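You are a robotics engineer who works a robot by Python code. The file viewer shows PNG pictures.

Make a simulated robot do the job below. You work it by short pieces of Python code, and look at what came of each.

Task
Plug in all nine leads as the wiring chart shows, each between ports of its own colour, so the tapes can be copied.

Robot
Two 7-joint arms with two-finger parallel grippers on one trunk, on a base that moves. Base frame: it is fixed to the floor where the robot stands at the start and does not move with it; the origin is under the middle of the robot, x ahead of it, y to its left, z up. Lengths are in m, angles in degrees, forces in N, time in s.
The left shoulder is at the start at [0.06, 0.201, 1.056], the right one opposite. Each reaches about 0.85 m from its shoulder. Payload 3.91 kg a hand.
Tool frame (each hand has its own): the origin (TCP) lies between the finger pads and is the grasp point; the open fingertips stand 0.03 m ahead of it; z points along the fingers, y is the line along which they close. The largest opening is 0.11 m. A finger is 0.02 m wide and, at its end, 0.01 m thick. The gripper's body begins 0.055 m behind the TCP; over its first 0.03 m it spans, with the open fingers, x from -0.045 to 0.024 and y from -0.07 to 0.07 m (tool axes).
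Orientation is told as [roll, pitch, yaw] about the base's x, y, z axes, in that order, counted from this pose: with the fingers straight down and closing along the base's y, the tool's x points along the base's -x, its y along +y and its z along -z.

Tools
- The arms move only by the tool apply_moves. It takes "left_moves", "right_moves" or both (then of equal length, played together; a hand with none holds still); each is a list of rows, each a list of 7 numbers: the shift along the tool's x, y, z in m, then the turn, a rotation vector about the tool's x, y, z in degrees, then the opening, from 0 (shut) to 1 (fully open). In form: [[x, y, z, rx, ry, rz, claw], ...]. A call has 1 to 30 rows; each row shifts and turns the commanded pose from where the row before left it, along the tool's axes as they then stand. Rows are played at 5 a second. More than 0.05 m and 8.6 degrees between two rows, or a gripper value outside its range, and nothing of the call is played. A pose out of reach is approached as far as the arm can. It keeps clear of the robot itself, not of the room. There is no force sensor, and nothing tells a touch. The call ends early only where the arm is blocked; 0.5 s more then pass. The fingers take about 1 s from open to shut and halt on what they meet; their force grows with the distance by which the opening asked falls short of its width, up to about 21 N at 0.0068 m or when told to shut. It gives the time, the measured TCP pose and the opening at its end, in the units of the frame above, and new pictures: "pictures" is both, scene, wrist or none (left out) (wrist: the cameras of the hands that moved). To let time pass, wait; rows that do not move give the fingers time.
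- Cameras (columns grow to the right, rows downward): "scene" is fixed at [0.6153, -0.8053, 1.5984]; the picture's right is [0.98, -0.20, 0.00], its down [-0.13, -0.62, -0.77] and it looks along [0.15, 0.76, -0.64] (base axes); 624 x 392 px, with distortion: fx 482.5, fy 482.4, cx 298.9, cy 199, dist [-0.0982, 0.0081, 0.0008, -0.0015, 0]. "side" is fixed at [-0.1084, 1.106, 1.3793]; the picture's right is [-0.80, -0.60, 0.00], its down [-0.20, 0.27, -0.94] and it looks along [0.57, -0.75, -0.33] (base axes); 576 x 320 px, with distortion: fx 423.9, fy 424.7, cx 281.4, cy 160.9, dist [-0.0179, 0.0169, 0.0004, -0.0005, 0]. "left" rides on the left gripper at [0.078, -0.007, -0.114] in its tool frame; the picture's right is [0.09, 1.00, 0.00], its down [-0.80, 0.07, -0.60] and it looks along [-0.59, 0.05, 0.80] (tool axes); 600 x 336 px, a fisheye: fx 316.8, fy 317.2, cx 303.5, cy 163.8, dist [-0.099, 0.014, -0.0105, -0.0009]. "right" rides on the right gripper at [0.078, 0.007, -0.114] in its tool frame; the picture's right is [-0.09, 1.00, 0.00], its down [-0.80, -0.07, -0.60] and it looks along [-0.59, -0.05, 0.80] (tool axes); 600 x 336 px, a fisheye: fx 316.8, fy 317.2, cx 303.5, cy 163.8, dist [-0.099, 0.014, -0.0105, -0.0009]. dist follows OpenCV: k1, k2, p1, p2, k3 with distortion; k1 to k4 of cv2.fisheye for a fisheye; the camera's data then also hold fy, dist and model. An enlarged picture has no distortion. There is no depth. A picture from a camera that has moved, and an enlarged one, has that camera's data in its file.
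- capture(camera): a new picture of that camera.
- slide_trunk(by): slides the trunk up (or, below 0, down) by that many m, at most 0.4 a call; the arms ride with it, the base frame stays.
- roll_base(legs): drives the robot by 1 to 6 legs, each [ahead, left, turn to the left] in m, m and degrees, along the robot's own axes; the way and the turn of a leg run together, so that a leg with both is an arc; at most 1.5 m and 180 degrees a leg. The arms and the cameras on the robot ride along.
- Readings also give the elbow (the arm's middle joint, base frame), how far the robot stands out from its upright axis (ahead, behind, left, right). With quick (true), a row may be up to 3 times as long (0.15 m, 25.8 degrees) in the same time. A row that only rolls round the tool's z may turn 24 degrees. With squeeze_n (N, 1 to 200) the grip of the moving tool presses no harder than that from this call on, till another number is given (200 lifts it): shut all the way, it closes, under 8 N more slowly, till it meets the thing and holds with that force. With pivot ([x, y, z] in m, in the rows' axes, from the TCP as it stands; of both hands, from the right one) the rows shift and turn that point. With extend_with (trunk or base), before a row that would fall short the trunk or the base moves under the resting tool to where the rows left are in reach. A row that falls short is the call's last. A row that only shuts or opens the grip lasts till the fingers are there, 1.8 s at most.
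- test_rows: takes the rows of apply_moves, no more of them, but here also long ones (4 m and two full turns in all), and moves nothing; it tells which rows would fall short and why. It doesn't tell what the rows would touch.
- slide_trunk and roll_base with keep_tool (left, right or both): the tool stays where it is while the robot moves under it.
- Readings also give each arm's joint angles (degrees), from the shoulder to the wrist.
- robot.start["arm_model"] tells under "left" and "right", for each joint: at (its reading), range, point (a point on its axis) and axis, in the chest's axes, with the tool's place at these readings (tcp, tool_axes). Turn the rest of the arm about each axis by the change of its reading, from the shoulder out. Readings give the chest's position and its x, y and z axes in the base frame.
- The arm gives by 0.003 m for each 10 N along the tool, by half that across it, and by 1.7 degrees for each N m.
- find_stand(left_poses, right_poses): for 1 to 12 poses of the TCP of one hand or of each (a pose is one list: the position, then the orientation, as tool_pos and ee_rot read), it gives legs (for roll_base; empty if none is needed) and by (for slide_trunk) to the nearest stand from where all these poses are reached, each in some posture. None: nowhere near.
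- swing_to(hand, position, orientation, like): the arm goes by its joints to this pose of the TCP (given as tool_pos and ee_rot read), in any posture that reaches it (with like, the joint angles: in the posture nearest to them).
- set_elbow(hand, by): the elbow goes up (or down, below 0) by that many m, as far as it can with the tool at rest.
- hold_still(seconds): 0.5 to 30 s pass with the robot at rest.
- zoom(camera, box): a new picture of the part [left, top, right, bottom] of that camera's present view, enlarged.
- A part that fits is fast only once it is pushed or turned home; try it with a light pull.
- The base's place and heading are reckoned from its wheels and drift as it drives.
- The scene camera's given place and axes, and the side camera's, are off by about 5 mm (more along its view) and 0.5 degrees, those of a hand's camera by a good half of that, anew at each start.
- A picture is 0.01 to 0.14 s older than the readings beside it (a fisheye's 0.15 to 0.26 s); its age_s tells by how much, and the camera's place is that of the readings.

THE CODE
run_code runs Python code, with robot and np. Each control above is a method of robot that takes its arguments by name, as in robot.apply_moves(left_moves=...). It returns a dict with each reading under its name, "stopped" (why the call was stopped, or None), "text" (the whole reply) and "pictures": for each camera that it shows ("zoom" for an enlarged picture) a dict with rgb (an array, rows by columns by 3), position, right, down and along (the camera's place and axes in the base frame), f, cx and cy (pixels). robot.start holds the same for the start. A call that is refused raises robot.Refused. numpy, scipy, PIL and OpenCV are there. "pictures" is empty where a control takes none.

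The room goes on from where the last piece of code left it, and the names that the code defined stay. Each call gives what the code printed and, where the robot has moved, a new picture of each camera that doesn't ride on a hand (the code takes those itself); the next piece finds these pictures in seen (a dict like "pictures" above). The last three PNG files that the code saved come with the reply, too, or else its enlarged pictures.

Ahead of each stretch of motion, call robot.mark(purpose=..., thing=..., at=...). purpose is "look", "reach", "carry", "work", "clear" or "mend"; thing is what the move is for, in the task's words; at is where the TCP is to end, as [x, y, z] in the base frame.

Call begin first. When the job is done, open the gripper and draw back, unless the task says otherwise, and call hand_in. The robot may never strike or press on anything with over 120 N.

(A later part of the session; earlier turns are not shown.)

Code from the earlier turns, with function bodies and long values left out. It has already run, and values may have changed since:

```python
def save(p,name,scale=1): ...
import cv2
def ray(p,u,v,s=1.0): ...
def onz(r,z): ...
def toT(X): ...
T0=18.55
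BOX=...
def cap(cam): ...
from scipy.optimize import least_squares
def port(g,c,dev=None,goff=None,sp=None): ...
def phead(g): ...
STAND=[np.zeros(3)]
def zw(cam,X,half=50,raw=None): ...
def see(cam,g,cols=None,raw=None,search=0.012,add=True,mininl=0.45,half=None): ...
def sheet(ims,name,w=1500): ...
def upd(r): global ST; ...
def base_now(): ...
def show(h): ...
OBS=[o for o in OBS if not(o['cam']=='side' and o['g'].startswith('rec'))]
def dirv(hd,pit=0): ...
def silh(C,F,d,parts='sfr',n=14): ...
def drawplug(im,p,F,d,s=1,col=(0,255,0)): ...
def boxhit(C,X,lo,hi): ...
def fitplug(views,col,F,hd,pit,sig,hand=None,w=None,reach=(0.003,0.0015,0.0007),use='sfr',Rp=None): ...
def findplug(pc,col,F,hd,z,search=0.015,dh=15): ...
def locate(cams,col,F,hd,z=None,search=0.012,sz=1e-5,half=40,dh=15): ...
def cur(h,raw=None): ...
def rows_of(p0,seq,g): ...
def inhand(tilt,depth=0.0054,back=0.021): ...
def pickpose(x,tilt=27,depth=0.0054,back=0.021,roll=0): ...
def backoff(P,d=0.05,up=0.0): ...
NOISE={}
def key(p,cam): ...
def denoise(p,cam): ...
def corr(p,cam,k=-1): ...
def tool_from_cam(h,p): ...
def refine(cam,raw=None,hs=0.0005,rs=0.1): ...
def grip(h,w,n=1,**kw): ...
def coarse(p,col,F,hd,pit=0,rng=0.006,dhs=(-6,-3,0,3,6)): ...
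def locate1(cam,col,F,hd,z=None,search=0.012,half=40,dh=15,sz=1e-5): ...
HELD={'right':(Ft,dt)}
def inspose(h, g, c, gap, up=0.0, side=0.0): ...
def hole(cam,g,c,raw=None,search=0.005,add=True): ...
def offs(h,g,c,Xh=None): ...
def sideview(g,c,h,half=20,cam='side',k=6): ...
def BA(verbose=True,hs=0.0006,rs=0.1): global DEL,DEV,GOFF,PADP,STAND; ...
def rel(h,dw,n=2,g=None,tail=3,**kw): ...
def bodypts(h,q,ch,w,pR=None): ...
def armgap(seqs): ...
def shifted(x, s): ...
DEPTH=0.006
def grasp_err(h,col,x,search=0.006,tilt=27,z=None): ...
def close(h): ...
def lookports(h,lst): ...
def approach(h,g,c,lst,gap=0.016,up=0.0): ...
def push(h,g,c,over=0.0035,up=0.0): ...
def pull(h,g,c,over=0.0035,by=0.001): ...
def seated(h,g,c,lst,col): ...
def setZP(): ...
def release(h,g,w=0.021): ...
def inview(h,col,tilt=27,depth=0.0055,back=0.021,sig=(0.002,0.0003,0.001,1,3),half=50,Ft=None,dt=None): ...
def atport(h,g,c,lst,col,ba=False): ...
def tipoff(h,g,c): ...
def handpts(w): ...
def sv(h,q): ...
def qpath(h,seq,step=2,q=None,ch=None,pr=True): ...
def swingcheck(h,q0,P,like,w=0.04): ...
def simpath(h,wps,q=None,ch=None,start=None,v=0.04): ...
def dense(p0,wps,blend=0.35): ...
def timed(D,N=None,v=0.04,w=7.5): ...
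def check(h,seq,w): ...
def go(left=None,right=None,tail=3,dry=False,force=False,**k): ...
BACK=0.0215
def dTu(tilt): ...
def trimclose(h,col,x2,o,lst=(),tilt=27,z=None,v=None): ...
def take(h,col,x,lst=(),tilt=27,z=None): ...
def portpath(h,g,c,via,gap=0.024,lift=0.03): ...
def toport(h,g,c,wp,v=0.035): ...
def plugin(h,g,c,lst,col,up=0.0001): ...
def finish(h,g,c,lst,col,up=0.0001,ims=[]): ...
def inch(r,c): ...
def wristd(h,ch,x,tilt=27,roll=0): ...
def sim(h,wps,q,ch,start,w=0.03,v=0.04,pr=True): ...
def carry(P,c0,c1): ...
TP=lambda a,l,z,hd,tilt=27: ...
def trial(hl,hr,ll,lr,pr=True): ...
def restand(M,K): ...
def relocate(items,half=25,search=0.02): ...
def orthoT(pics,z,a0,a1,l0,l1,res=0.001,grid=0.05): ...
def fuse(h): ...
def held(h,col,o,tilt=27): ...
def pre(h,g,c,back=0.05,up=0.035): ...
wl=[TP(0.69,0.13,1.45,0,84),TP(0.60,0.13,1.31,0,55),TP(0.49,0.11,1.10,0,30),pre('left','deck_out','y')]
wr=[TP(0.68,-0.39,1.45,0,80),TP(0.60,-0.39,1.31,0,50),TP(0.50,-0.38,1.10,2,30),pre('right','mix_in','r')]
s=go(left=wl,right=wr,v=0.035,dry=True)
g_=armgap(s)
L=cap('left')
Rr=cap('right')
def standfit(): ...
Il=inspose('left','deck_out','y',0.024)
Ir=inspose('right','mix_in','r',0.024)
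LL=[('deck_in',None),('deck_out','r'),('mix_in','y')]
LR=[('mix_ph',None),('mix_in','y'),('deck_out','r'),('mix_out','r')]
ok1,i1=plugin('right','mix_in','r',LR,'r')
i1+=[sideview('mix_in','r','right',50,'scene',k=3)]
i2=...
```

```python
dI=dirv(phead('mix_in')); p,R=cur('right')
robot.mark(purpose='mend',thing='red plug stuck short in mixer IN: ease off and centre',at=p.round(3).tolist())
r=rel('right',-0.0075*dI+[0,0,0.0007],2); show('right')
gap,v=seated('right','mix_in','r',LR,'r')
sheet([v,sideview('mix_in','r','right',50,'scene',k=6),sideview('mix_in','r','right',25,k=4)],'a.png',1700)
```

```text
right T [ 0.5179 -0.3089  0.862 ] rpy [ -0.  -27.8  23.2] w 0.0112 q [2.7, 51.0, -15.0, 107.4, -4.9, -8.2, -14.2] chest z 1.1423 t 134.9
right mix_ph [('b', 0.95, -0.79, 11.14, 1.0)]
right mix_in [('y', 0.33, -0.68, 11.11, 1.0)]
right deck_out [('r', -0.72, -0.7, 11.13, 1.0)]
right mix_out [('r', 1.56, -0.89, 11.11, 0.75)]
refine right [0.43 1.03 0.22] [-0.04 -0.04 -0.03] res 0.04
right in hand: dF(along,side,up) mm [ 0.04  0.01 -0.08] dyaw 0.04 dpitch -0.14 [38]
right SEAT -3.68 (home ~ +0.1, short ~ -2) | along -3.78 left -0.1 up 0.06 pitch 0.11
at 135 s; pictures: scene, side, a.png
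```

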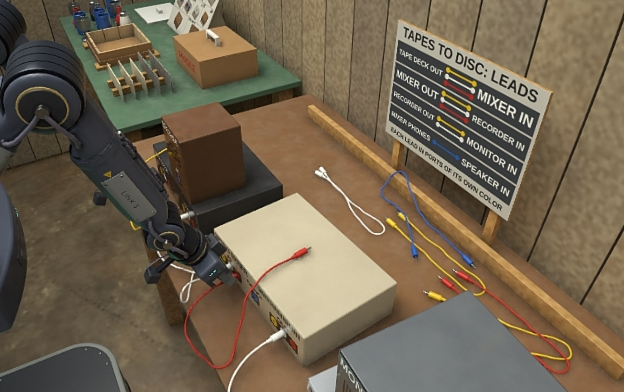

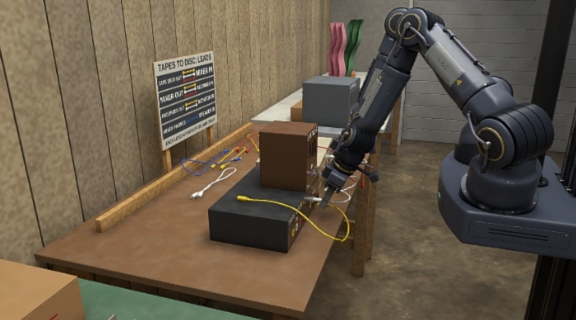

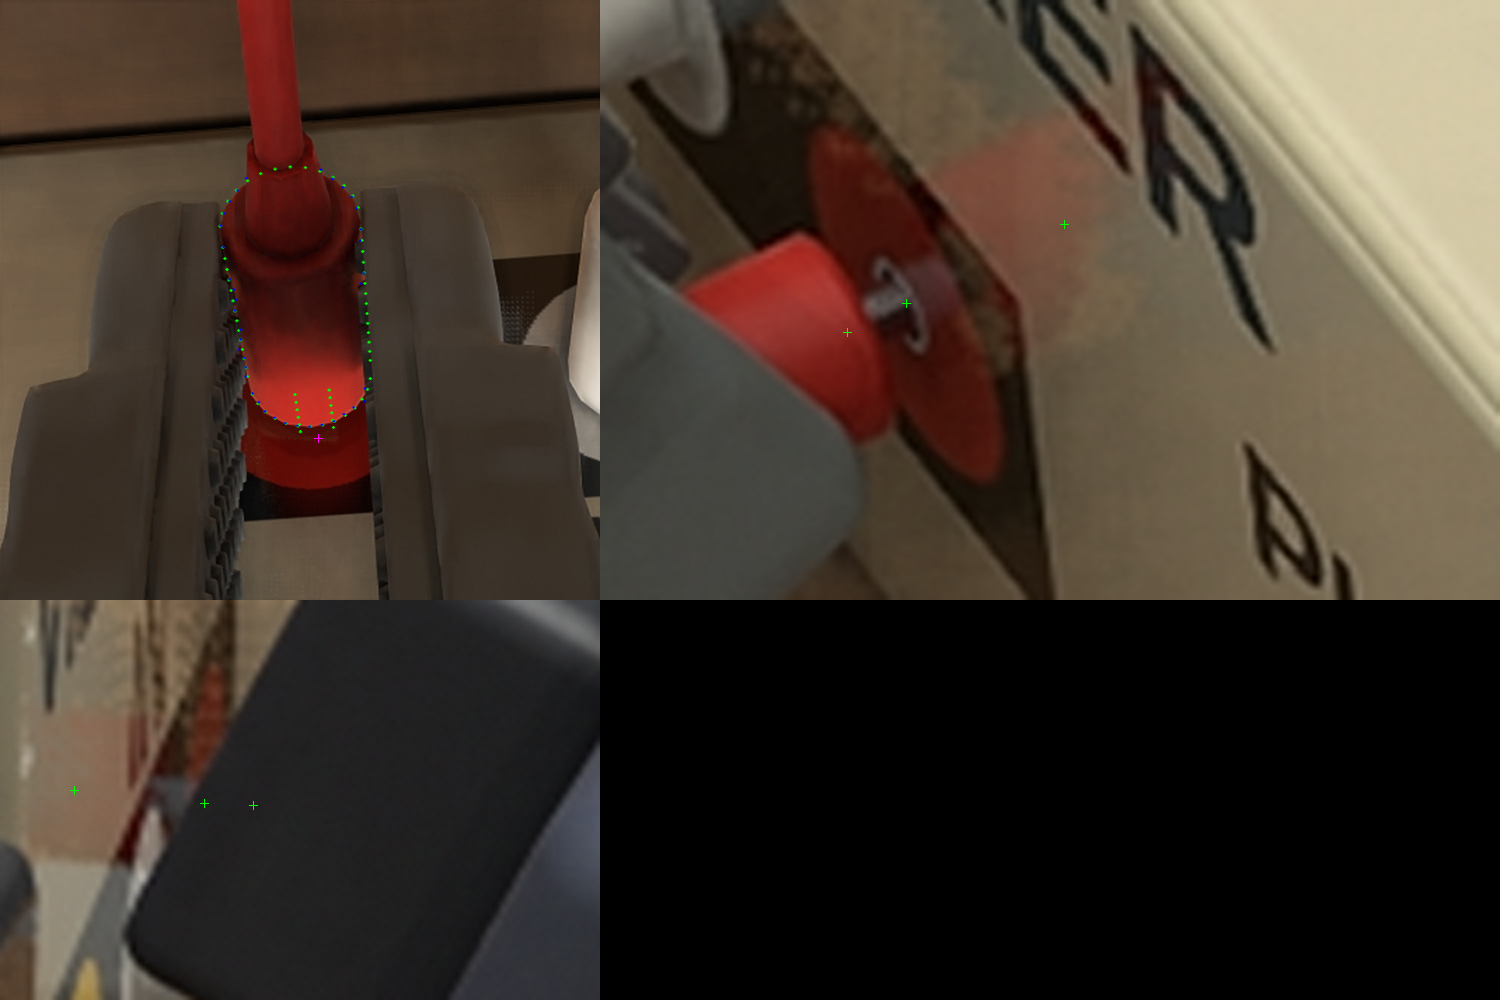

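```python
import inspect
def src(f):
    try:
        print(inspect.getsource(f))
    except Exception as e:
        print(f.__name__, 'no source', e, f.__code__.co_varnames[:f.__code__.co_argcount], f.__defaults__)
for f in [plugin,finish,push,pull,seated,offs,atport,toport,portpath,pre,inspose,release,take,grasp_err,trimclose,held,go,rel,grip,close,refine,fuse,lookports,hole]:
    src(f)
show('left');show('right')
```

```text
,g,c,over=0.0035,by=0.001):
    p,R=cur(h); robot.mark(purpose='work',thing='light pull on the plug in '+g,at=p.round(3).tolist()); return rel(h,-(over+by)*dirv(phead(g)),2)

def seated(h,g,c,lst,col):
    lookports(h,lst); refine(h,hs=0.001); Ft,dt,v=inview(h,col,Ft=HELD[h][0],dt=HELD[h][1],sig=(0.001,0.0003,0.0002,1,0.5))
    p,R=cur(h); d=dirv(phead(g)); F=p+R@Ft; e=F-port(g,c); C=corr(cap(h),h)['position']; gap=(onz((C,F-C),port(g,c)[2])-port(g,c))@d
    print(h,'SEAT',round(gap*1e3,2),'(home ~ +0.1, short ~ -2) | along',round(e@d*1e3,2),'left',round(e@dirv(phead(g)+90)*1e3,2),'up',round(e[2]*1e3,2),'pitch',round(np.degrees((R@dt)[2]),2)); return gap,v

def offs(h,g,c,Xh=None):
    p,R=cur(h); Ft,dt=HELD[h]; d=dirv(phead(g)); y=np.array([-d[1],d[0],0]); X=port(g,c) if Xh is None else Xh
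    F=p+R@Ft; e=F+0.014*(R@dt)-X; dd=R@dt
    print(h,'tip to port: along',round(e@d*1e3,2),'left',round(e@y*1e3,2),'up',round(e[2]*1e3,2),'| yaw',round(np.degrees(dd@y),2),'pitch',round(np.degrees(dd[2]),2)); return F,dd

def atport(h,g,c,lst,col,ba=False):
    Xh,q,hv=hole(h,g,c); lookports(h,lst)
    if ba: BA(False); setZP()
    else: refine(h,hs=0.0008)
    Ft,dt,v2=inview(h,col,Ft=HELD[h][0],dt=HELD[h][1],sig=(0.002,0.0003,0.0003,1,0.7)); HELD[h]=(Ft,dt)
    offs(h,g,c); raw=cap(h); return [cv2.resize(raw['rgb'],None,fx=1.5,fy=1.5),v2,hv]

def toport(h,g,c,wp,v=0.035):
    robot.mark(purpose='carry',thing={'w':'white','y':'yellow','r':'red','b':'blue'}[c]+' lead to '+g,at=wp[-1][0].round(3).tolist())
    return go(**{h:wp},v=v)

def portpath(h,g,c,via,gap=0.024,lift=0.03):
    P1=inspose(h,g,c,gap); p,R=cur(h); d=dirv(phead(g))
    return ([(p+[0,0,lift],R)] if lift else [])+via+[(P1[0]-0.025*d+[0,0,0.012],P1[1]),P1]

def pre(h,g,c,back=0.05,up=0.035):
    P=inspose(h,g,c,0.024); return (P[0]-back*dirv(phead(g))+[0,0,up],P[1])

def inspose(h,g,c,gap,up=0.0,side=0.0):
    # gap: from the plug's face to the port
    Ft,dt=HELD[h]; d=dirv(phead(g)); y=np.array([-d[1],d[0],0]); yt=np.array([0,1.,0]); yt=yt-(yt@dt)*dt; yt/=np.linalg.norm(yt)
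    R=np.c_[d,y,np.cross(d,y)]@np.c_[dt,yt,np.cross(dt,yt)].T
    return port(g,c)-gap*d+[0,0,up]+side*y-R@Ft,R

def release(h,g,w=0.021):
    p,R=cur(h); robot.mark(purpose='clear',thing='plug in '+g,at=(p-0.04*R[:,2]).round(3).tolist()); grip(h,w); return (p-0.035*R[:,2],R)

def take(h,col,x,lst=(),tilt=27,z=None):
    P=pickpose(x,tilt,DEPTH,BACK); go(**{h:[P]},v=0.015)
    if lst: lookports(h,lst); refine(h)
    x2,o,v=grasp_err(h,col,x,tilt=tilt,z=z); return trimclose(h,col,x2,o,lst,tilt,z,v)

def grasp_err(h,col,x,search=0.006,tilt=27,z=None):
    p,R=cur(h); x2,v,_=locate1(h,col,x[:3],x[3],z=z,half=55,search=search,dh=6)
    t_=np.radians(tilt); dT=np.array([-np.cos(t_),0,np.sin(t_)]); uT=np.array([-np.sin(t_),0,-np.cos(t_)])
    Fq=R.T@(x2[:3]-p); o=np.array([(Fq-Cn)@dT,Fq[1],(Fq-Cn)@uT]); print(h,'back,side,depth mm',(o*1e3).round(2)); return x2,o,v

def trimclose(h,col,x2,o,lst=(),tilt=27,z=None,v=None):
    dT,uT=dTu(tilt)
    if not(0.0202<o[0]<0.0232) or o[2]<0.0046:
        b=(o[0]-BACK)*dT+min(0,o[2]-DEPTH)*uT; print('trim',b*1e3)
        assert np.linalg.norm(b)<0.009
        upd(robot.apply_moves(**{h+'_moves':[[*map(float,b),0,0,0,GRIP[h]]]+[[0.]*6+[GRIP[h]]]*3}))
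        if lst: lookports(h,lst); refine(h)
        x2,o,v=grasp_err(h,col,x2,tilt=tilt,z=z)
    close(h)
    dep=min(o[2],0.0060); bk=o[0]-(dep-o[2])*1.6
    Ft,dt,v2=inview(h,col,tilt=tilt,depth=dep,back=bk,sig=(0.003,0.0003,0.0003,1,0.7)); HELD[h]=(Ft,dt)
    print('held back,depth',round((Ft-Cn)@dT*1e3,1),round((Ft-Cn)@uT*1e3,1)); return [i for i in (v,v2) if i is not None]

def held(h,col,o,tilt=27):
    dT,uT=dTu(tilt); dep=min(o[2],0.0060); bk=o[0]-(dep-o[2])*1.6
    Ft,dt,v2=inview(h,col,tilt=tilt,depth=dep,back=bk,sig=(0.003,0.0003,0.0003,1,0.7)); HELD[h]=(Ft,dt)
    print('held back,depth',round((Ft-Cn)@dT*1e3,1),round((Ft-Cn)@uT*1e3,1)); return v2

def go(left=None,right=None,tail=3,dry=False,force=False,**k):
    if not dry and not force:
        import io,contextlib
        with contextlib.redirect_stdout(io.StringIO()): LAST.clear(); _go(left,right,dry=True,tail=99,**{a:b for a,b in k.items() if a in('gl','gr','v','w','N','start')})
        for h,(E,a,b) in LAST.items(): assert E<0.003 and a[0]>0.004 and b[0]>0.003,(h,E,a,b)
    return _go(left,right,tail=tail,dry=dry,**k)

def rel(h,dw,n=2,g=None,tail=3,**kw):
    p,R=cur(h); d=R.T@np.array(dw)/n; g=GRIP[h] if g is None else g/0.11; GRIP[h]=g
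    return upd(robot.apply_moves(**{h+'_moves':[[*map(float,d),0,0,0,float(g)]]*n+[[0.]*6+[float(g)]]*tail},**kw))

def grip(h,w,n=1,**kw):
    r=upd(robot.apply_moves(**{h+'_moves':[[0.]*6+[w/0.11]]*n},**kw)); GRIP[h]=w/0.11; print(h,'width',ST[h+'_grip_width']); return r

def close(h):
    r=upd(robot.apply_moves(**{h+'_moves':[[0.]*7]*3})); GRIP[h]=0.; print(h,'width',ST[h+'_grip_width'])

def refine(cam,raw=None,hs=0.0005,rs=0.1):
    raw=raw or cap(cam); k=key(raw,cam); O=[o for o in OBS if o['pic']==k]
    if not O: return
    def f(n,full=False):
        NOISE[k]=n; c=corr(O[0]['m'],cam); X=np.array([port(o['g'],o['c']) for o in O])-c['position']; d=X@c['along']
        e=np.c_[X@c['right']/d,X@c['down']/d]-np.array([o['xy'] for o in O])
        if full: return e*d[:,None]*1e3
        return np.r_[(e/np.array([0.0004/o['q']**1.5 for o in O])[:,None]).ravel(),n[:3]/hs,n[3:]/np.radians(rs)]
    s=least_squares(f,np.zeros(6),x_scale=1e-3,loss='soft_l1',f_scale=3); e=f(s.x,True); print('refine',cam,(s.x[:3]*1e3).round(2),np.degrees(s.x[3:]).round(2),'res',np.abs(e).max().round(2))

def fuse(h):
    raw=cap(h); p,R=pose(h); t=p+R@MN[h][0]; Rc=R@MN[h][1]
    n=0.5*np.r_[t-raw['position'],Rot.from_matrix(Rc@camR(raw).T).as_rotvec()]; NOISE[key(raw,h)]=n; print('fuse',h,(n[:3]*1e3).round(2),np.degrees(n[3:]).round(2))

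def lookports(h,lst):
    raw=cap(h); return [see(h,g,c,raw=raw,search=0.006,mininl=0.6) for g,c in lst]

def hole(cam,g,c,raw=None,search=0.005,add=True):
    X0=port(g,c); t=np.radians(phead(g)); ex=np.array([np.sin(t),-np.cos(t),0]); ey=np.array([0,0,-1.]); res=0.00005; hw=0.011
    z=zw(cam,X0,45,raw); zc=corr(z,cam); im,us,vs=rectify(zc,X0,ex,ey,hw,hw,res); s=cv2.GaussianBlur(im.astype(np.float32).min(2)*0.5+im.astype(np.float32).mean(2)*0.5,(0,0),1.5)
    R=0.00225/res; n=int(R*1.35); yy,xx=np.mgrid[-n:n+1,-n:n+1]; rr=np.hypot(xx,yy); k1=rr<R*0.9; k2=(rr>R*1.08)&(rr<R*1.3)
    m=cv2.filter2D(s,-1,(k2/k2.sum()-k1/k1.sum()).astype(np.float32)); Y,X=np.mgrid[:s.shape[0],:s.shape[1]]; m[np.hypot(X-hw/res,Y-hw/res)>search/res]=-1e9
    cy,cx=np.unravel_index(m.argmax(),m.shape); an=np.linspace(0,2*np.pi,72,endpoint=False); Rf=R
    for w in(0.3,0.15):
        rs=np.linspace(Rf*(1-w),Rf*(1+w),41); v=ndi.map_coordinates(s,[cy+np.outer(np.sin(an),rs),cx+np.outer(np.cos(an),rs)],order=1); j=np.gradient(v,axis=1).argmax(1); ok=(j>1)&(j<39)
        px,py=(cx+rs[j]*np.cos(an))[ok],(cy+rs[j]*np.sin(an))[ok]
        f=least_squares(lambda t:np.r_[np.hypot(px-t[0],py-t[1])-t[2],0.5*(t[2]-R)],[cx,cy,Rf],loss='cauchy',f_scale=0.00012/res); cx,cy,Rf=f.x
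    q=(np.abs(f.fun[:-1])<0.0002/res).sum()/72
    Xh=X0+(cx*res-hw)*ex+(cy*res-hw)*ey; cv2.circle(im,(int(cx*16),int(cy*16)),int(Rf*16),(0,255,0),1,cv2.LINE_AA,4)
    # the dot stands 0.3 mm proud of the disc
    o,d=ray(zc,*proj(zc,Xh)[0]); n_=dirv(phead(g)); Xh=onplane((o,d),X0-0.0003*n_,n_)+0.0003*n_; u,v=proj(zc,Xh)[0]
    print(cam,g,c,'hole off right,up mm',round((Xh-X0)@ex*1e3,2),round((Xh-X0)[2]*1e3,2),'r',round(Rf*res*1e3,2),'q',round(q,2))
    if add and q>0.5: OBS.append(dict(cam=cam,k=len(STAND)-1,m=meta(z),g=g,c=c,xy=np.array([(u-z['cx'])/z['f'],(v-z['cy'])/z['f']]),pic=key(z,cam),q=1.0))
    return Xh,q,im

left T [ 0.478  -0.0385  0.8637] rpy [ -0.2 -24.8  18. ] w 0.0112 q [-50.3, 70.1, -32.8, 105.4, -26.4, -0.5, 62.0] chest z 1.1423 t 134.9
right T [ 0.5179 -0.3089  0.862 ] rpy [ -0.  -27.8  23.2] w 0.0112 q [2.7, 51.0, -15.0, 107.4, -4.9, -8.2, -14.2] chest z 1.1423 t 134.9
at 135 s; pictures: none, as the robot has not moved
```

```python
h='right'; p,R=cur(h); dI=dirv(phead('mix_in'))
robot.mark(purpose='work',thing='press the red plug home in the mixer IN',at=(p+0.004*dI).round(3).tolist())
st=[np.array([0,0,0.0003])+0.001*dI,0.003*dI,0.002*dI,0.0015*dI]
r=upd(robot.apply_moves(right_moves=[[*map(float,R.T@s),0,0,0,0.] for s in st]+[[0.]*7]*3)); print(r['stopped'])
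gap,v=seated('right','mix_in','r',LR,'r')
sheet([v],'a',700)
```

```text
None
right mix_ph [('b', 1.26, 0.64, 11.1, 1.0)]
right mix_in [('y', 1.15, 0.63, 11.07, 1.0)]
right deck_out [('r', 1.06, 0.59, 11.06, 1.0)]
right mix_out [('r', 1.65, 0.59, 11.1, 0.76)]
refine right [-0.2   1.11 -0.69] [0.01 0.02 0.02] res 0.05
right in hand: dF(along,side,up) mm [ 0.03 -0.02 -0.01] dyaw -0.02 dpitch 0.15 [38]
right SEAT -1.84 (home ~ +0.1, short ~ -2) | along -1.68 left -0.14 up -0.09 pitch -0.48
Traceback (most recent call last):
  File "code90", line 6, in <module>
    sheet([v],'a',700)
    ~~~~~^^^^^^^^^^^^^
  File "code16", line 97, in sheet
    save(o,name)
    ~~~~^^^^^^^^
  File "code1", line 7, in save
    im.save(name)
    ~~~~~~~^^^^^^
ValueError: unknown file extension:
at 137 s; pictures: scene, side, 1151_zoom.png, 1152_zoom.png, 1156_zoom.png
```

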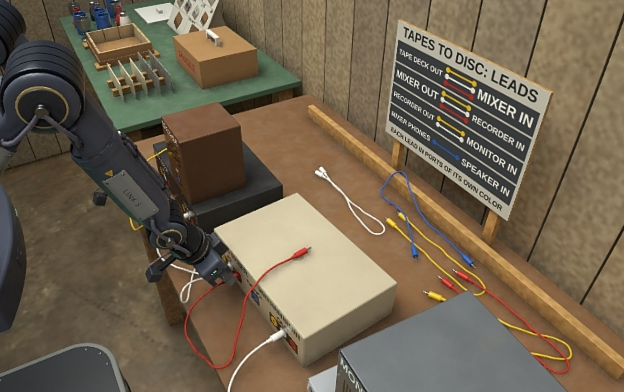

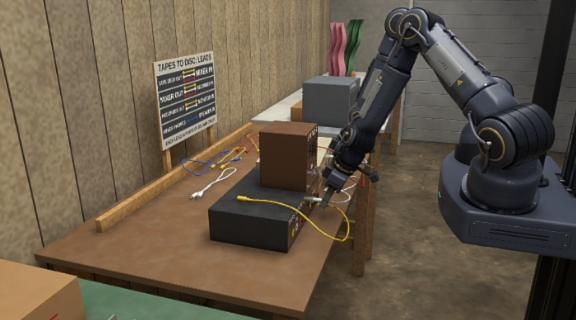

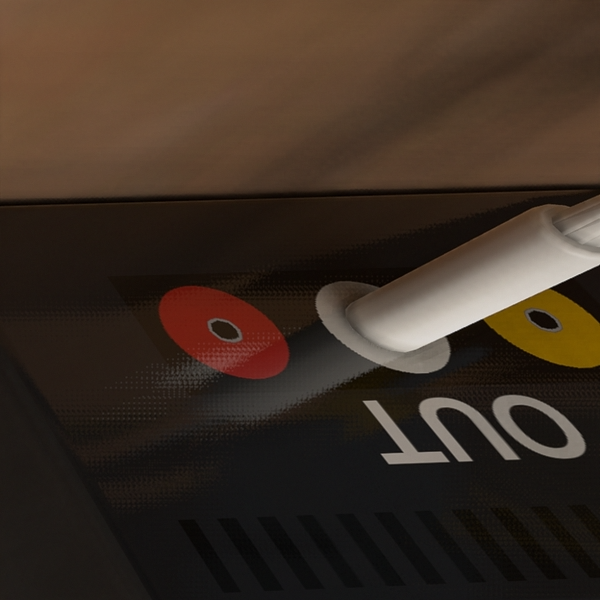

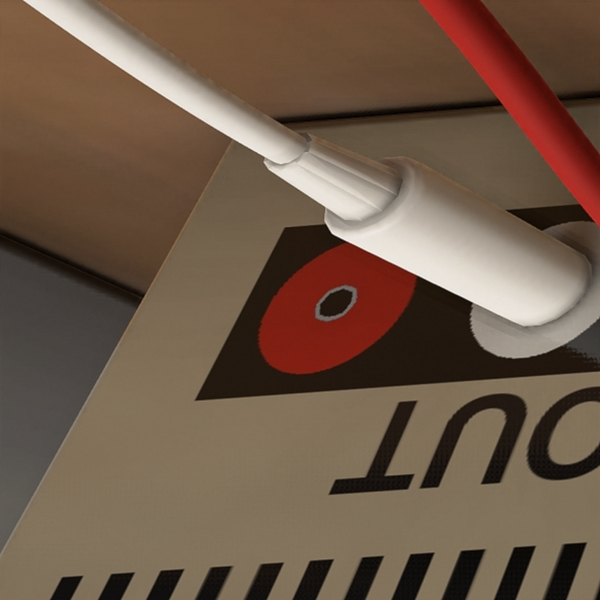

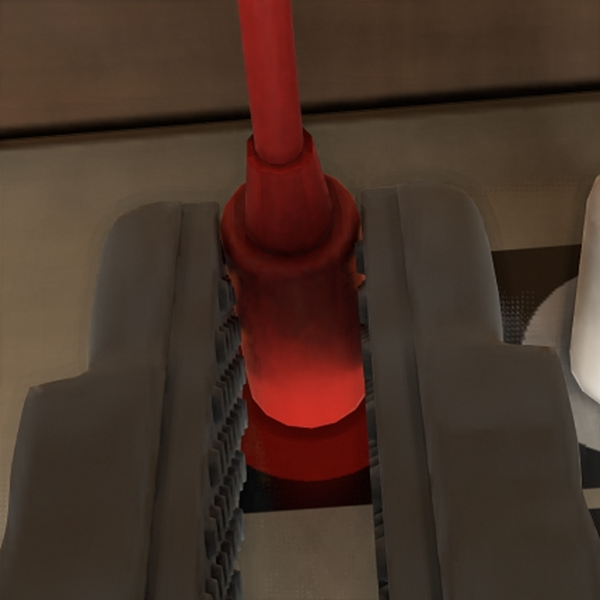

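```python
r=rel('right',0.0015*dI,2); print(r['stopped'])
gap,v=seated('right','mix_in','r',LR,'r')
sheet([v],'a.png',700)
```

```text
None
right mix_ph [('b', -0.16, -1.89, 11.1, 1.0)]
right mix_in [('y', -0.32, -1.74, 11.08, 1.0)]
right deck_out [('r', -0.93, -1.62, 11.1, 1.0)]
right mix_out [('r', 0.07, -2.09, 11.09, 0.75)]
refine right [0.23 0.08 1.5 ] [-0.06 -0.07 -0.03] res 0.05
right in hand: dF(along,side,up) mm [ 0.01 -0.05 -0.03] dyaw -0.16 dpitch 0.04 [40]
right SEAT -0.22 (home ~ +0.1, short ~ -2) | along -0.02 left -0.14 up -0.12 pitch -0.59
at 138 s; pictures: scene, side, a.png
```

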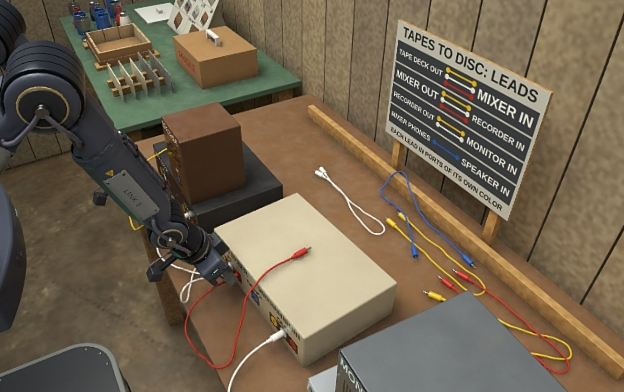

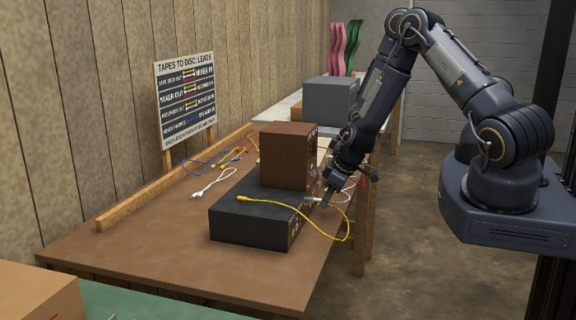

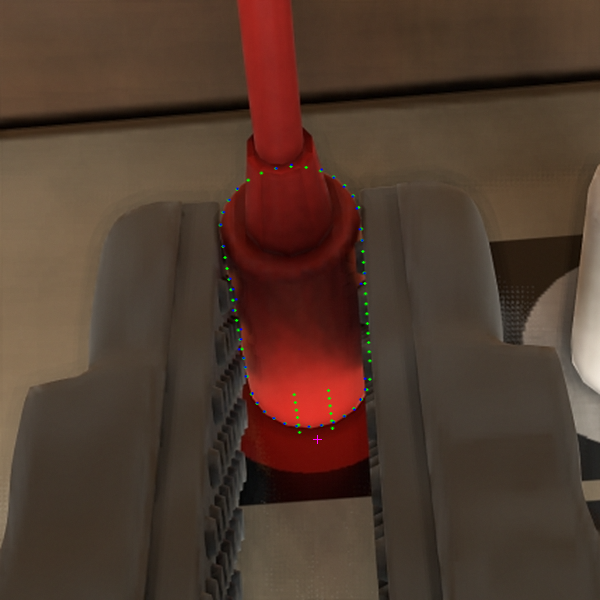

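```python
r=pull('right','mix_in','r',over=0.0052,by=0.001); print(r['stopped'])
gap,v=seated('right','mix_in','r',LR,'r')
sheet([v],'a.png',700)
```

```text
None
right mix_ph [('b', 0.52, -0.56, 11.1, 1.0)]
right mix_in [('y', 0.31, -0.56, 11.08, 1.0)]
right deck_out [('r', -0.28, -0.75, 11.1, 1.0)]
right mix_out [('r', 0.71, -0.55, 11.07, 0.74)]
refine right [0.1  0.6  0.37] [ 0.01 -0.01 -0.04] res 0.06
right in hand: dF(along,side,up) mm [-0.17 -0.   -0.1 ] dyaw -0.06 dpitch -0.33 [36]
right SEAT 0.39 (home ~ +0.1, short ~ -2) | along -0.2 left -0.13 up 0.34 pitch -0.1
at 139 s; pictures: scene, side, a.png
```

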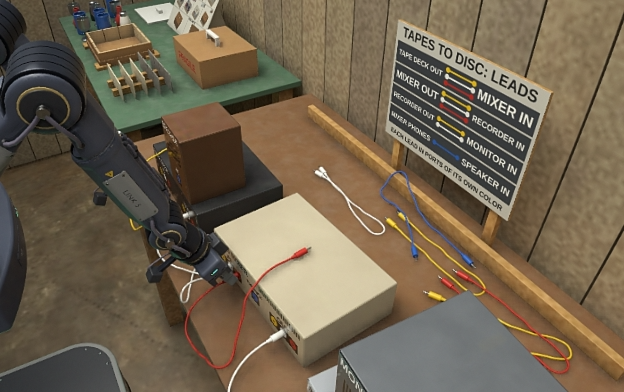

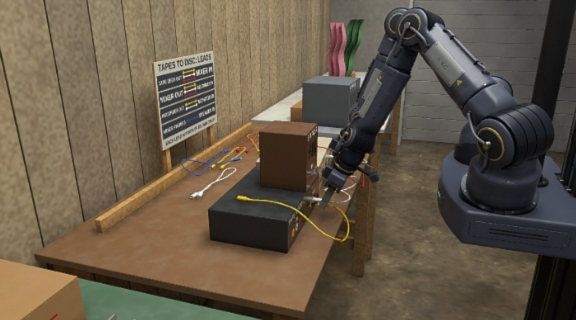

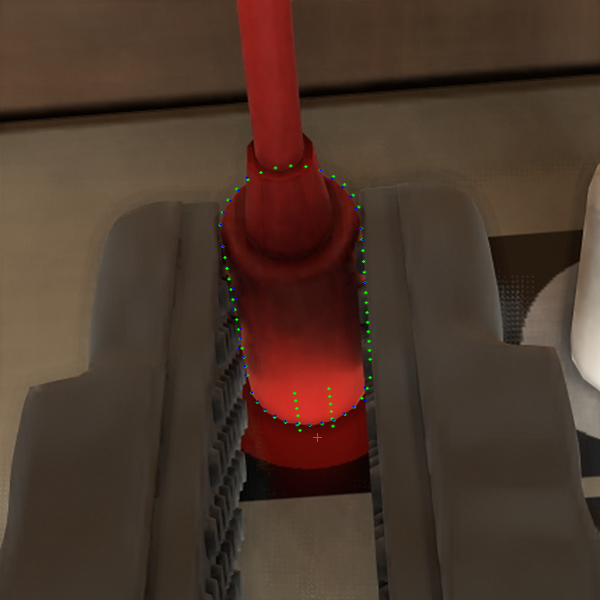

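```python
OVER=0.0042
def push(h,g,c,over=None,up=0.0):
    over=over or OVER
    p,R=cur(h); Ft,dt=HELD[h]; d=dirv(phead(g)); F=p+R@Ft; e=port(g,c)+[0,0,up]-(F+0.014*(R@dt)); al=e@d; lat=e-al*d
    tot=al+0.014+0.0003+over; first=max(al-0.0005,0.0005); rest=tot-first
    st=[lat+first*d]+[rest*k*d+[0,0,u] for k,u in zip((0.28,0.3,0.24,0.18),(0,0.0001,0.0001,0.0001))]
    robot.mark(purpose='work',thing='press the plug home in '+g,at=(p+lat+(tot-over)*d).round(3).tolist())
    return upd(robot.apply_moves(**{h+'_moves':[[*map(float,R.T@s),0,0,0,0.] for s in st]+[[0.]*7]*3}))
def pull(h,g,c,over=None,by=0.001):
    over=over or OVER
    p,R=cur(h); robot.mark(purpose='work',thing='light pull on the plug in '+g,at=p.round(3).tolist()); return rel(h,-(over+by)*dirv(phead(g)),2)
robot.mark(purpose='carry',thing='yellow lead to the deck OUT',at=inspose('left','deck_out','y',0.0168)[0].round(3).tolist())
ok,ims=plugin('left','deck_out','y',LL,'y',up=0.0003); print(ok)
sheet(ims,'a.png',500)
```

```text
left rows 2 ik 0.0001 q [-49, 70, -32, 104, -27, 0, 61] arm 0.047 spk hand 0.026 spk
left err mm [-0.7  0.1  0. ] deg [0.06 0.11 0.08]
left T [ 0.4831 -0.0379  0.8636] rpy [ -0.2 -24.8  18. ] w 0.0112 q [-49.3, 70.1, -32.4, 104.4, -26.7, 0.1, 61.6] chest z 1.1419 t 139.9
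left deck_out y hole off right,up mm 1.21 -0.3 r 2.29 q 0.88
left deck_in [('y', 1.1, -0.42, 11.15, 1.0), ('w', 1.09, -0.43, 11.13, 1.0), ('r', 1.09, -0.42, 11.13, 1.0)]
left deck_out [('r', 1.19, -0.26, 11.09, 1.0)]
left mix_in [('y', 1.35, -0.22, 11.07, 1.0)]
refine left [-0.32  1.08  0.23] [ 0.04  0.   -0.01] res 0.03
left tip to port: along -2.28 left 0.07 up 0.47 | yaw -0.12 pitch -0.42
left deck_in [('y', -0.16, -1.55, 11.23, 1.0), ('w', 0.02, -1.51, 11.19, 1.0), ('r', 0.19, -1.48, 11.19, 1.0)]
left deck_out [('r', 1.2, -1.16, 11.16, 1.0)]
left mix_in [('y', 1.9, -1.0, 11.13, 1.0)]
refine left [0.4  0.98 0.67] [ 0.08 -0.   -0.02] res 0.02
left in hand: dF(along,side,up) mm [ 0.19  0.01 -0.02] dyaw 0.12 dpitch 0.0 [34]
left SEAT 0.36 (home ~ +0.1, short ~ -2) | along 0.31 left 0.12 up 0.04 pitch -1.19
left deck_in [('y', 0.33, 0.75, 11.16, 1.0), ('w', 0.31, 0.7, 11.14, 1.0), ('r', 0.28, 0.68, 11.13, 1.0)]
left deck_out [('r', 0.71, 0.45, 11.13, 1.0)]
left mix_in [('y', 1.33, 0.35, 11.13, 1.0)]
refine left [ 0.23  0.51 -0.74] [-0.03  0.01  0.06] res 0.04
left in hand: dF(along,side,up) mm [ 0.24  0.05 -0.02] dyaw 0.15 dpitch -0.01 [35]
left SEAT 0.35 (home ~ +0.1, short ~ -2) | along 0.35 left 0.17 up -0.0 pitch -0.74
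True
at 143 s; pictures: scene, side, a.png
```

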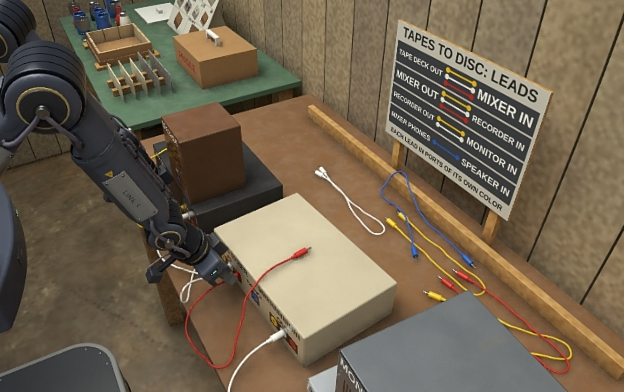

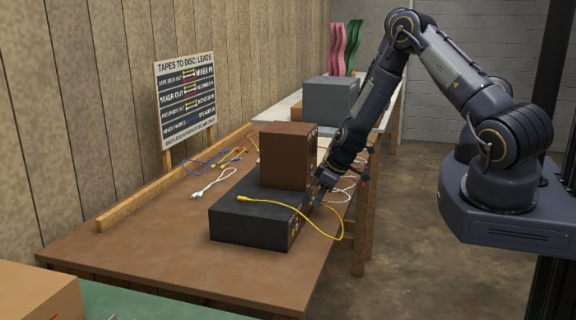

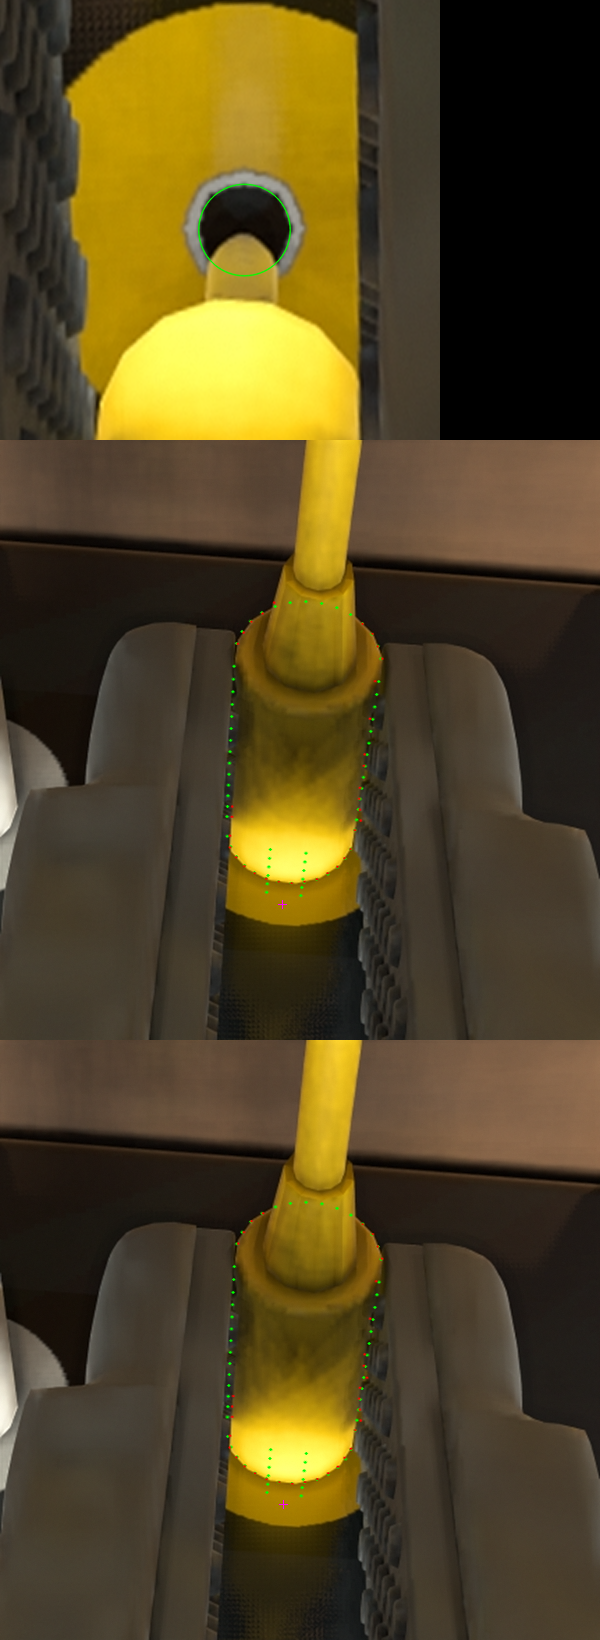

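```python
rs=cap('scene'); cs=corr(rs,'scene'); rd=cap('side'); cd=corr(rd,'side')
Xr=onz(ray(cs,306,250),0.907); Xy=onz(ray(cd,240,198),0.907); print(toT(Xr),toT(Xy))
z1=zw('scene',Xr,22); z2=zw('side',Xy,18); z3=zw('scene',Xy,25); z4=zw('side',Xr,25)
sheet([z1['rgb'],z2['rgb'],z3['rgb'],z4['rgb']],'a.png',1200)
```

```text
[ 0.6759 -0.3751  0.907 ] [0.6804 0.1287 0.907 ]
at 143 s; pictures: a.png
```

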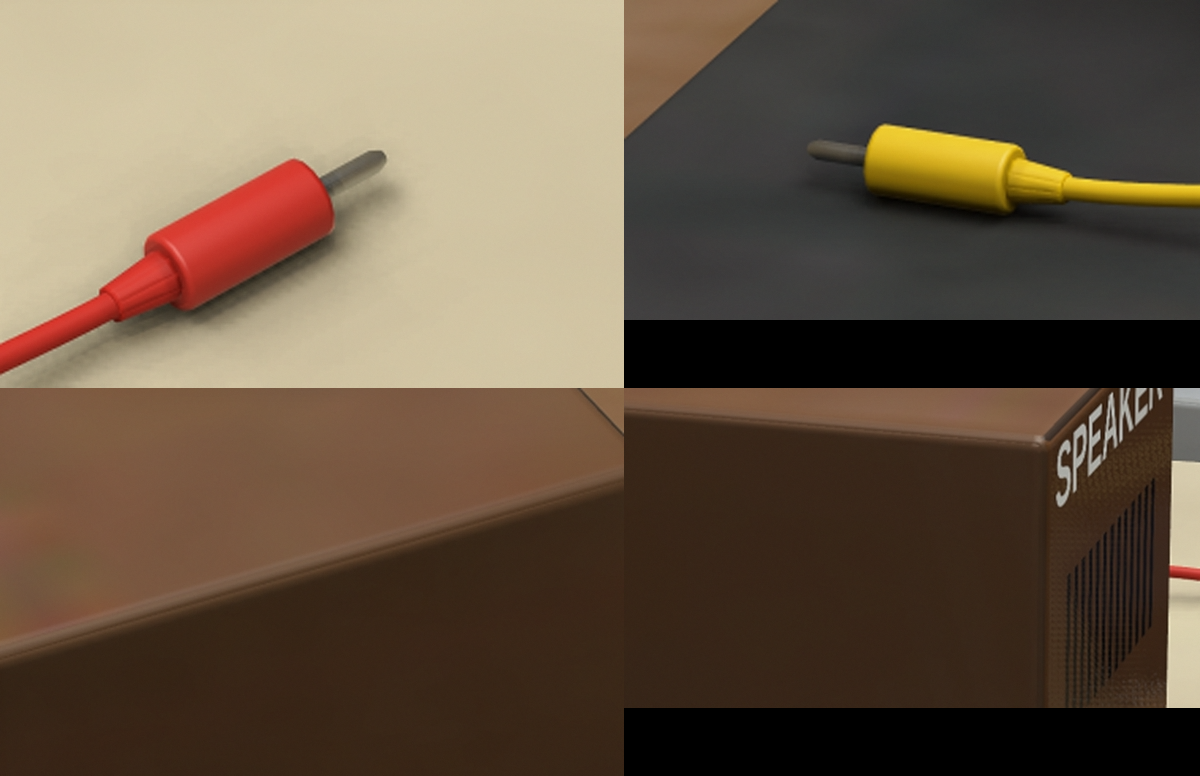

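```python
print(BOX)
xr,v1,sr=locate1('scene','r',Xr,T0,z=0.907,half=22,search=0.015,dh=25)
xy,v2,sy=locate1('side','y',Xy,T0,z=0.907,half=18,search=0.015,dh=25)
sheet([v1,v2],'a.png',1300)
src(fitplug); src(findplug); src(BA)
```

```text
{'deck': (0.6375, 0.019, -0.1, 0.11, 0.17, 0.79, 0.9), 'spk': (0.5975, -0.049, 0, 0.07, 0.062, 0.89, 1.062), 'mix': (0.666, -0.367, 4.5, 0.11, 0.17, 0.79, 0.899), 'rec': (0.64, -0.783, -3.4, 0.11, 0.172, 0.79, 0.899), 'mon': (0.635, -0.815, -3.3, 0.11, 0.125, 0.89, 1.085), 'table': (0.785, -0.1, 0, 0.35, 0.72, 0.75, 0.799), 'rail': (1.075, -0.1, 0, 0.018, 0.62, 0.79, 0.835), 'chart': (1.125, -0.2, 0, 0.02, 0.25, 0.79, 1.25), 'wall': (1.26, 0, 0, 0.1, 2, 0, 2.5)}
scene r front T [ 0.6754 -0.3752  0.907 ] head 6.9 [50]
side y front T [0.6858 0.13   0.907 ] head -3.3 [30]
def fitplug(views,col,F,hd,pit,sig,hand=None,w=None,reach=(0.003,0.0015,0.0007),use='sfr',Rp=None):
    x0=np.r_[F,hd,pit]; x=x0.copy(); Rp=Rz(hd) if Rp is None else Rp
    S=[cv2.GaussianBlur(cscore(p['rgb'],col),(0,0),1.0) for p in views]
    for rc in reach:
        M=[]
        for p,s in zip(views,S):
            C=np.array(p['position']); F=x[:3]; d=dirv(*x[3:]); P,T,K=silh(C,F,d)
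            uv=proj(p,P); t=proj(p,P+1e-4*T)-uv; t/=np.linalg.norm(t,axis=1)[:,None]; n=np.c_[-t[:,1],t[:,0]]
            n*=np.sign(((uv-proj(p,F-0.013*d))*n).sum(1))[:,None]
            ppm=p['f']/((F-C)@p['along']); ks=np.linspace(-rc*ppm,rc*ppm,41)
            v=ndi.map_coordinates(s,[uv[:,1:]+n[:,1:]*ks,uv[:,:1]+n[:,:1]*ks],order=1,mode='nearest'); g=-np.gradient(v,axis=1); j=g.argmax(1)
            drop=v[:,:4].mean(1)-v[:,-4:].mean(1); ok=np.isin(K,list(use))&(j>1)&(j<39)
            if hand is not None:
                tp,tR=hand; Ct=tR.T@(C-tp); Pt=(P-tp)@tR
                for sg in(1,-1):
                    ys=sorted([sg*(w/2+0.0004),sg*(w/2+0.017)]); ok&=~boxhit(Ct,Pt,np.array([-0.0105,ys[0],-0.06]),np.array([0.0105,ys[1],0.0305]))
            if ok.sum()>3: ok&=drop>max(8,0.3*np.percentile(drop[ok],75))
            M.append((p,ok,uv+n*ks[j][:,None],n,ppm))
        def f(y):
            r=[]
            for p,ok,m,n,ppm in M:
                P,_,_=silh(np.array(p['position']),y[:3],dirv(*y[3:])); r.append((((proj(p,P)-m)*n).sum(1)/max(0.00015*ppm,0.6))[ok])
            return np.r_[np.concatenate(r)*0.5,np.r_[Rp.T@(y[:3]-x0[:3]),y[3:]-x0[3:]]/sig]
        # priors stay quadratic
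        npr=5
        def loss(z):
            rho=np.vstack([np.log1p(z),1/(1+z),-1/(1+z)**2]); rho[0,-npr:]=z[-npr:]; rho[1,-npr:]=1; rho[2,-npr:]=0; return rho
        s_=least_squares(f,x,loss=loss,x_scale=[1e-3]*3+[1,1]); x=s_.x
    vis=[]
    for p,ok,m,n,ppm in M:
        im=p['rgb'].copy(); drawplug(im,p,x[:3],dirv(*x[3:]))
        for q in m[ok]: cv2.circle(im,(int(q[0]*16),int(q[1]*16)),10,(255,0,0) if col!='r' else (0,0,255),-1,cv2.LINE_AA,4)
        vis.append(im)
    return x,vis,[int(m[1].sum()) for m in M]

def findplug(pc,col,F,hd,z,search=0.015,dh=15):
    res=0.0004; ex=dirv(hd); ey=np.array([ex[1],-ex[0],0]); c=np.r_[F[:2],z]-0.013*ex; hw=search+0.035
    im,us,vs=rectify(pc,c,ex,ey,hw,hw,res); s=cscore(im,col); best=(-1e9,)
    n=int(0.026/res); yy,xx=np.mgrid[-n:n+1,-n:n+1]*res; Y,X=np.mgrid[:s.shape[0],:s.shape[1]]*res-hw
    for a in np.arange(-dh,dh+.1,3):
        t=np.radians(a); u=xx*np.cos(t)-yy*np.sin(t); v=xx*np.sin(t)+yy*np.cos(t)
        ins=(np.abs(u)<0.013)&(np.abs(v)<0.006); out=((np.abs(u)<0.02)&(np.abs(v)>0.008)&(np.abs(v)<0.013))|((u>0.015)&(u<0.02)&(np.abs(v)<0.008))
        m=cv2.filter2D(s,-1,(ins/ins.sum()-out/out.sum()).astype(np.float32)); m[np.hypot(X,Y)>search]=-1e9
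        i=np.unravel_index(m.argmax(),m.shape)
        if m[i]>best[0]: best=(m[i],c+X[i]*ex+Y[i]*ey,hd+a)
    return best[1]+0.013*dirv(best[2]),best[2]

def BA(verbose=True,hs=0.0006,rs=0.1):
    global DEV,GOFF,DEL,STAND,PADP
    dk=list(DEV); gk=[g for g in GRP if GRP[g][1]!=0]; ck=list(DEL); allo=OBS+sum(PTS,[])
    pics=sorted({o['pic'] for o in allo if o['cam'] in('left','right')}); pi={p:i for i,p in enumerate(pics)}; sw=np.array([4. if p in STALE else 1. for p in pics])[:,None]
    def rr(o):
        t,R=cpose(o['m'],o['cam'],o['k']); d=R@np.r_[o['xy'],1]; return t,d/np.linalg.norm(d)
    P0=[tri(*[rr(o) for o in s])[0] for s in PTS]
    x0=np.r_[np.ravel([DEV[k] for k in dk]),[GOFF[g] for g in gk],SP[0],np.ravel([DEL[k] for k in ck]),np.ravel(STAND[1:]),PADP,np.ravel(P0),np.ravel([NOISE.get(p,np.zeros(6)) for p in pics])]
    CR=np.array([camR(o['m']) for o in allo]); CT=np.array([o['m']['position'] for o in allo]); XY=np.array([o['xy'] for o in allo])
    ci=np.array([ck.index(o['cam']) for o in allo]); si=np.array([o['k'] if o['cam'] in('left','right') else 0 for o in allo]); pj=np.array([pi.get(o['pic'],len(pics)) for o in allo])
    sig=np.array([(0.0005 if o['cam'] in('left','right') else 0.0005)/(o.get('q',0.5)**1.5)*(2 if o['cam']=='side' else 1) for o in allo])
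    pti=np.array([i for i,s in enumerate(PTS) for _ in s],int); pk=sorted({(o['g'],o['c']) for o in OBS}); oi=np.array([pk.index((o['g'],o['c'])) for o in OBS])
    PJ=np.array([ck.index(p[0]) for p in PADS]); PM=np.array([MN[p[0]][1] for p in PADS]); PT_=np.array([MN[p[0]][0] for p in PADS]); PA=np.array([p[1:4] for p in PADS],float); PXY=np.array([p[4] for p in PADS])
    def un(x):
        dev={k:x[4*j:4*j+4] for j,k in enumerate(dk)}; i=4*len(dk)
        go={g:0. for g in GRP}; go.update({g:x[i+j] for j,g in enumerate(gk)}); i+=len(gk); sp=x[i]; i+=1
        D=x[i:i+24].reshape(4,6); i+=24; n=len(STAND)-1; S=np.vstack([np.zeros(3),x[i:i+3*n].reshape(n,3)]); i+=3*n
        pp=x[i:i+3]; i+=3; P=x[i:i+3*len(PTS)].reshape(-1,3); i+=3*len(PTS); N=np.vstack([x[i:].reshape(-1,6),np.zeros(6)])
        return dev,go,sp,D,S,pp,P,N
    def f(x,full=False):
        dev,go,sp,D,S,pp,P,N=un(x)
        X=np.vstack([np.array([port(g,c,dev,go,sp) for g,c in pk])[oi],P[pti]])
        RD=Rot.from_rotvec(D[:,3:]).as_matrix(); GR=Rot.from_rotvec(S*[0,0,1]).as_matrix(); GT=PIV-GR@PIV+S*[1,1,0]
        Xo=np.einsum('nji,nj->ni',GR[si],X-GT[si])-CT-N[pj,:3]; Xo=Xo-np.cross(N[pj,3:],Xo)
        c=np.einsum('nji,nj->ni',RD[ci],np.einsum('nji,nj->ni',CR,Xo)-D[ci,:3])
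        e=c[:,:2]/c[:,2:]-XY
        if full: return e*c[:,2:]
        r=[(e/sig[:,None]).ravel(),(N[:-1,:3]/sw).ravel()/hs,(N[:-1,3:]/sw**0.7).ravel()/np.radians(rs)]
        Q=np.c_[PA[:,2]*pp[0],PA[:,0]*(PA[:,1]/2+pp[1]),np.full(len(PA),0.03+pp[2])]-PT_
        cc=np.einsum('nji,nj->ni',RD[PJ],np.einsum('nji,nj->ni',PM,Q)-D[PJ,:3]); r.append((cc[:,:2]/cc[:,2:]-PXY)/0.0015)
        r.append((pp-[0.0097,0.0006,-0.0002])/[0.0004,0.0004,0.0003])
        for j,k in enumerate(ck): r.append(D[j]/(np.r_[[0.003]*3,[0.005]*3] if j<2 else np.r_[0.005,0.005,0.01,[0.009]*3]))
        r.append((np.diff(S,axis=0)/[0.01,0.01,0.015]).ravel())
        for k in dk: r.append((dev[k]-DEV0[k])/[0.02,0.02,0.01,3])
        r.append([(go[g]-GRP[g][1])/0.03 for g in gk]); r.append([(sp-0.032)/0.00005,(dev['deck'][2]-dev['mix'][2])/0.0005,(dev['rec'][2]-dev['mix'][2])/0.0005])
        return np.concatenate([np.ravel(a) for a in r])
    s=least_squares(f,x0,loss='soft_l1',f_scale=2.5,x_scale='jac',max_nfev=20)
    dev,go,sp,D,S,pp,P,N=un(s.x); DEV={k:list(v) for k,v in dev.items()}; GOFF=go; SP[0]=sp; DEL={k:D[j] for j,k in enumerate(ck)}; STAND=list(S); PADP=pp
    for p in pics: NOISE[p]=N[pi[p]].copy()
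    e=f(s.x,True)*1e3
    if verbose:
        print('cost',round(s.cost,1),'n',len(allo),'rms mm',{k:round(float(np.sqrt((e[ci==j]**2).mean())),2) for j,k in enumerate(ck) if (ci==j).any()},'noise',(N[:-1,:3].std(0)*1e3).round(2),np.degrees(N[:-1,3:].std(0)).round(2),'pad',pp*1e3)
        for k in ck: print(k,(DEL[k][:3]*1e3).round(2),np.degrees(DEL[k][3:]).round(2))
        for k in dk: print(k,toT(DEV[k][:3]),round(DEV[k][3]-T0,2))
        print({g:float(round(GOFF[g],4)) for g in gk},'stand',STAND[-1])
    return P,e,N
at 143 s; pictures: a.png
```

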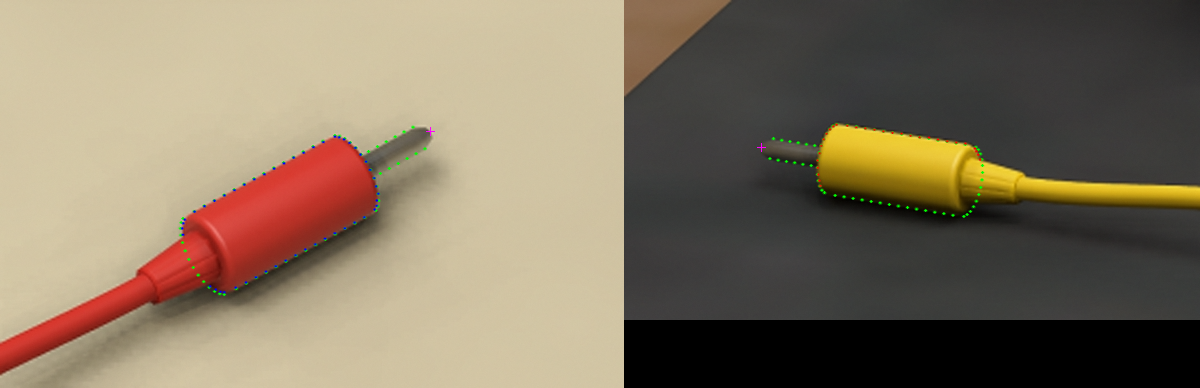

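```python
PR=pickpose(xr,27,DEPTH,BACK); PLf=pickpose(xy,27,DEPTH,BACK)
def retreat(h,d=0.04):
    p,R=cur(h); return (p-d*R[:,2],R)
wr=[retreat('right'),TP(0.50,-0.335,0.975,5,27),TP(0.57,-0.378,1.01,7,27),backoff(PR,0.045)]
wl=[retreat('left'),TP(0.46,0.03,0.97,-1,26),TP(0.55,0.125,1.02,-3,27),backoff(PLf,0.045)]
print(toT(wr[-1][0]),toT(wl[-1][0]))
seqs=go(left=wl,right=wr,gl=0.034,gr=0.034,dry=True); armgap(seqs)
qpath('left',seqs['left']);qpath('right',seqs['right']); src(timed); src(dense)
```

```text
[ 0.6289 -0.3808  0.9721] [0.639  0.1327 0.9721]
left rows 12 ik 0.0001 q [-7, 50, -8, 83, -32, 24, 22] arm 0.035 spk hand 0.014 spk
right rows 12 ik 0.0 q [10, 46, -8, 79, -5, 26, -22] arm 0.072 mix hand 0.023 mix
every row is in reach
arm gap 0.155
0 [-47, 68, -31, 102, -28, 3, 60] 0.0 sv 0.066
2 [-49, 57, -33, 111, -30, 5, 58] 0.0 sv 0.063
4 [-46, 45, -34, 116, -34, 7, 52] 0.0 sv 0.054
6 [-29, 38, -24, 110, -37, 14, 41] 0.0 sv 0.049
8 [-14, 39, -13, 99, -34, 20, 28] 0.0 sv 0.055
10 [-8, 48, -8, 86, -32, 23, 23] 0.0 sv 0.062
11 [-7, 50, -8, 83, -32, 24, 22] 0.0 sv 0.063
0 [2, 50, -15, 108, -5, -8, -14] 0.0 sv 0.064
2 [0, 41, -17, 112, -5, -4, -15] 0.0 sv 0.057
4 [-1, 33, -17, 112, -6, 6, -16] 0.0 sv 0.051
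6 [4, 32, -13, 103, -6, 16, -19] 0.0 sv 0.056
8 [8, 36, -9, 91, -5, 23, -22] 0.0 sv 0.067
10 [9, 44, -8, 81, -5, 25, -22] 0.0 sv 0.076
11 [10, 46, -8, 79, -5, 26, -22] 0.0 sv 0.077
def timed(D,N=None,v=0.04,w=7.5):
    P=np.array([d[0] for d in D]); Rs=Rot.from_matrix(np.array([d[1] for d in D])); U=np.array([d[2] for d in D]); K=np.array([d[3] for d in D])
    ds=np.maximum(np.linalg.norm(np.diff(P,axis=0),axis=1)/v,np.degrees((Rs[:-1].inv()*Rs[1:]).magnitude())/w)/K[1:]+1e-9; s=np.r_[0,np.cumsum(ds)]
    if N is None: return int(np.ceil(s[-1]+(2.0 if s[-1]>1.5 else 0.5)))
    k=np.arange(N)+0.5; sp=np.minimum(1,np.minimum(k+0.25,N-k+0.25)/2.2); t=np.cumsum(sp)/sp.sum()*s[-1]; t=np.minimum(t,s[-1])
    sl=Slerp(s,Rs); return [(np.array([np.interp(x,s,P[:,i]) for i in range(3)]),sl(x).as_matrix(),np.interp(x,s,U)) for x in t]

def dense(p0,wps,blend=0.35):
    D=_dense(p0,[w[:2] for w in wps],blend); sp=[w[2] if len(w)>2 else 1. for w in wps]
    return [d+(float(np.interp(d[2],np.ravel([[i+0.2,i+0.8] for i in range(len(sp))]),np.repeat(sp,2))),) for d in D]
at 143 s; pictures: scene, side
```

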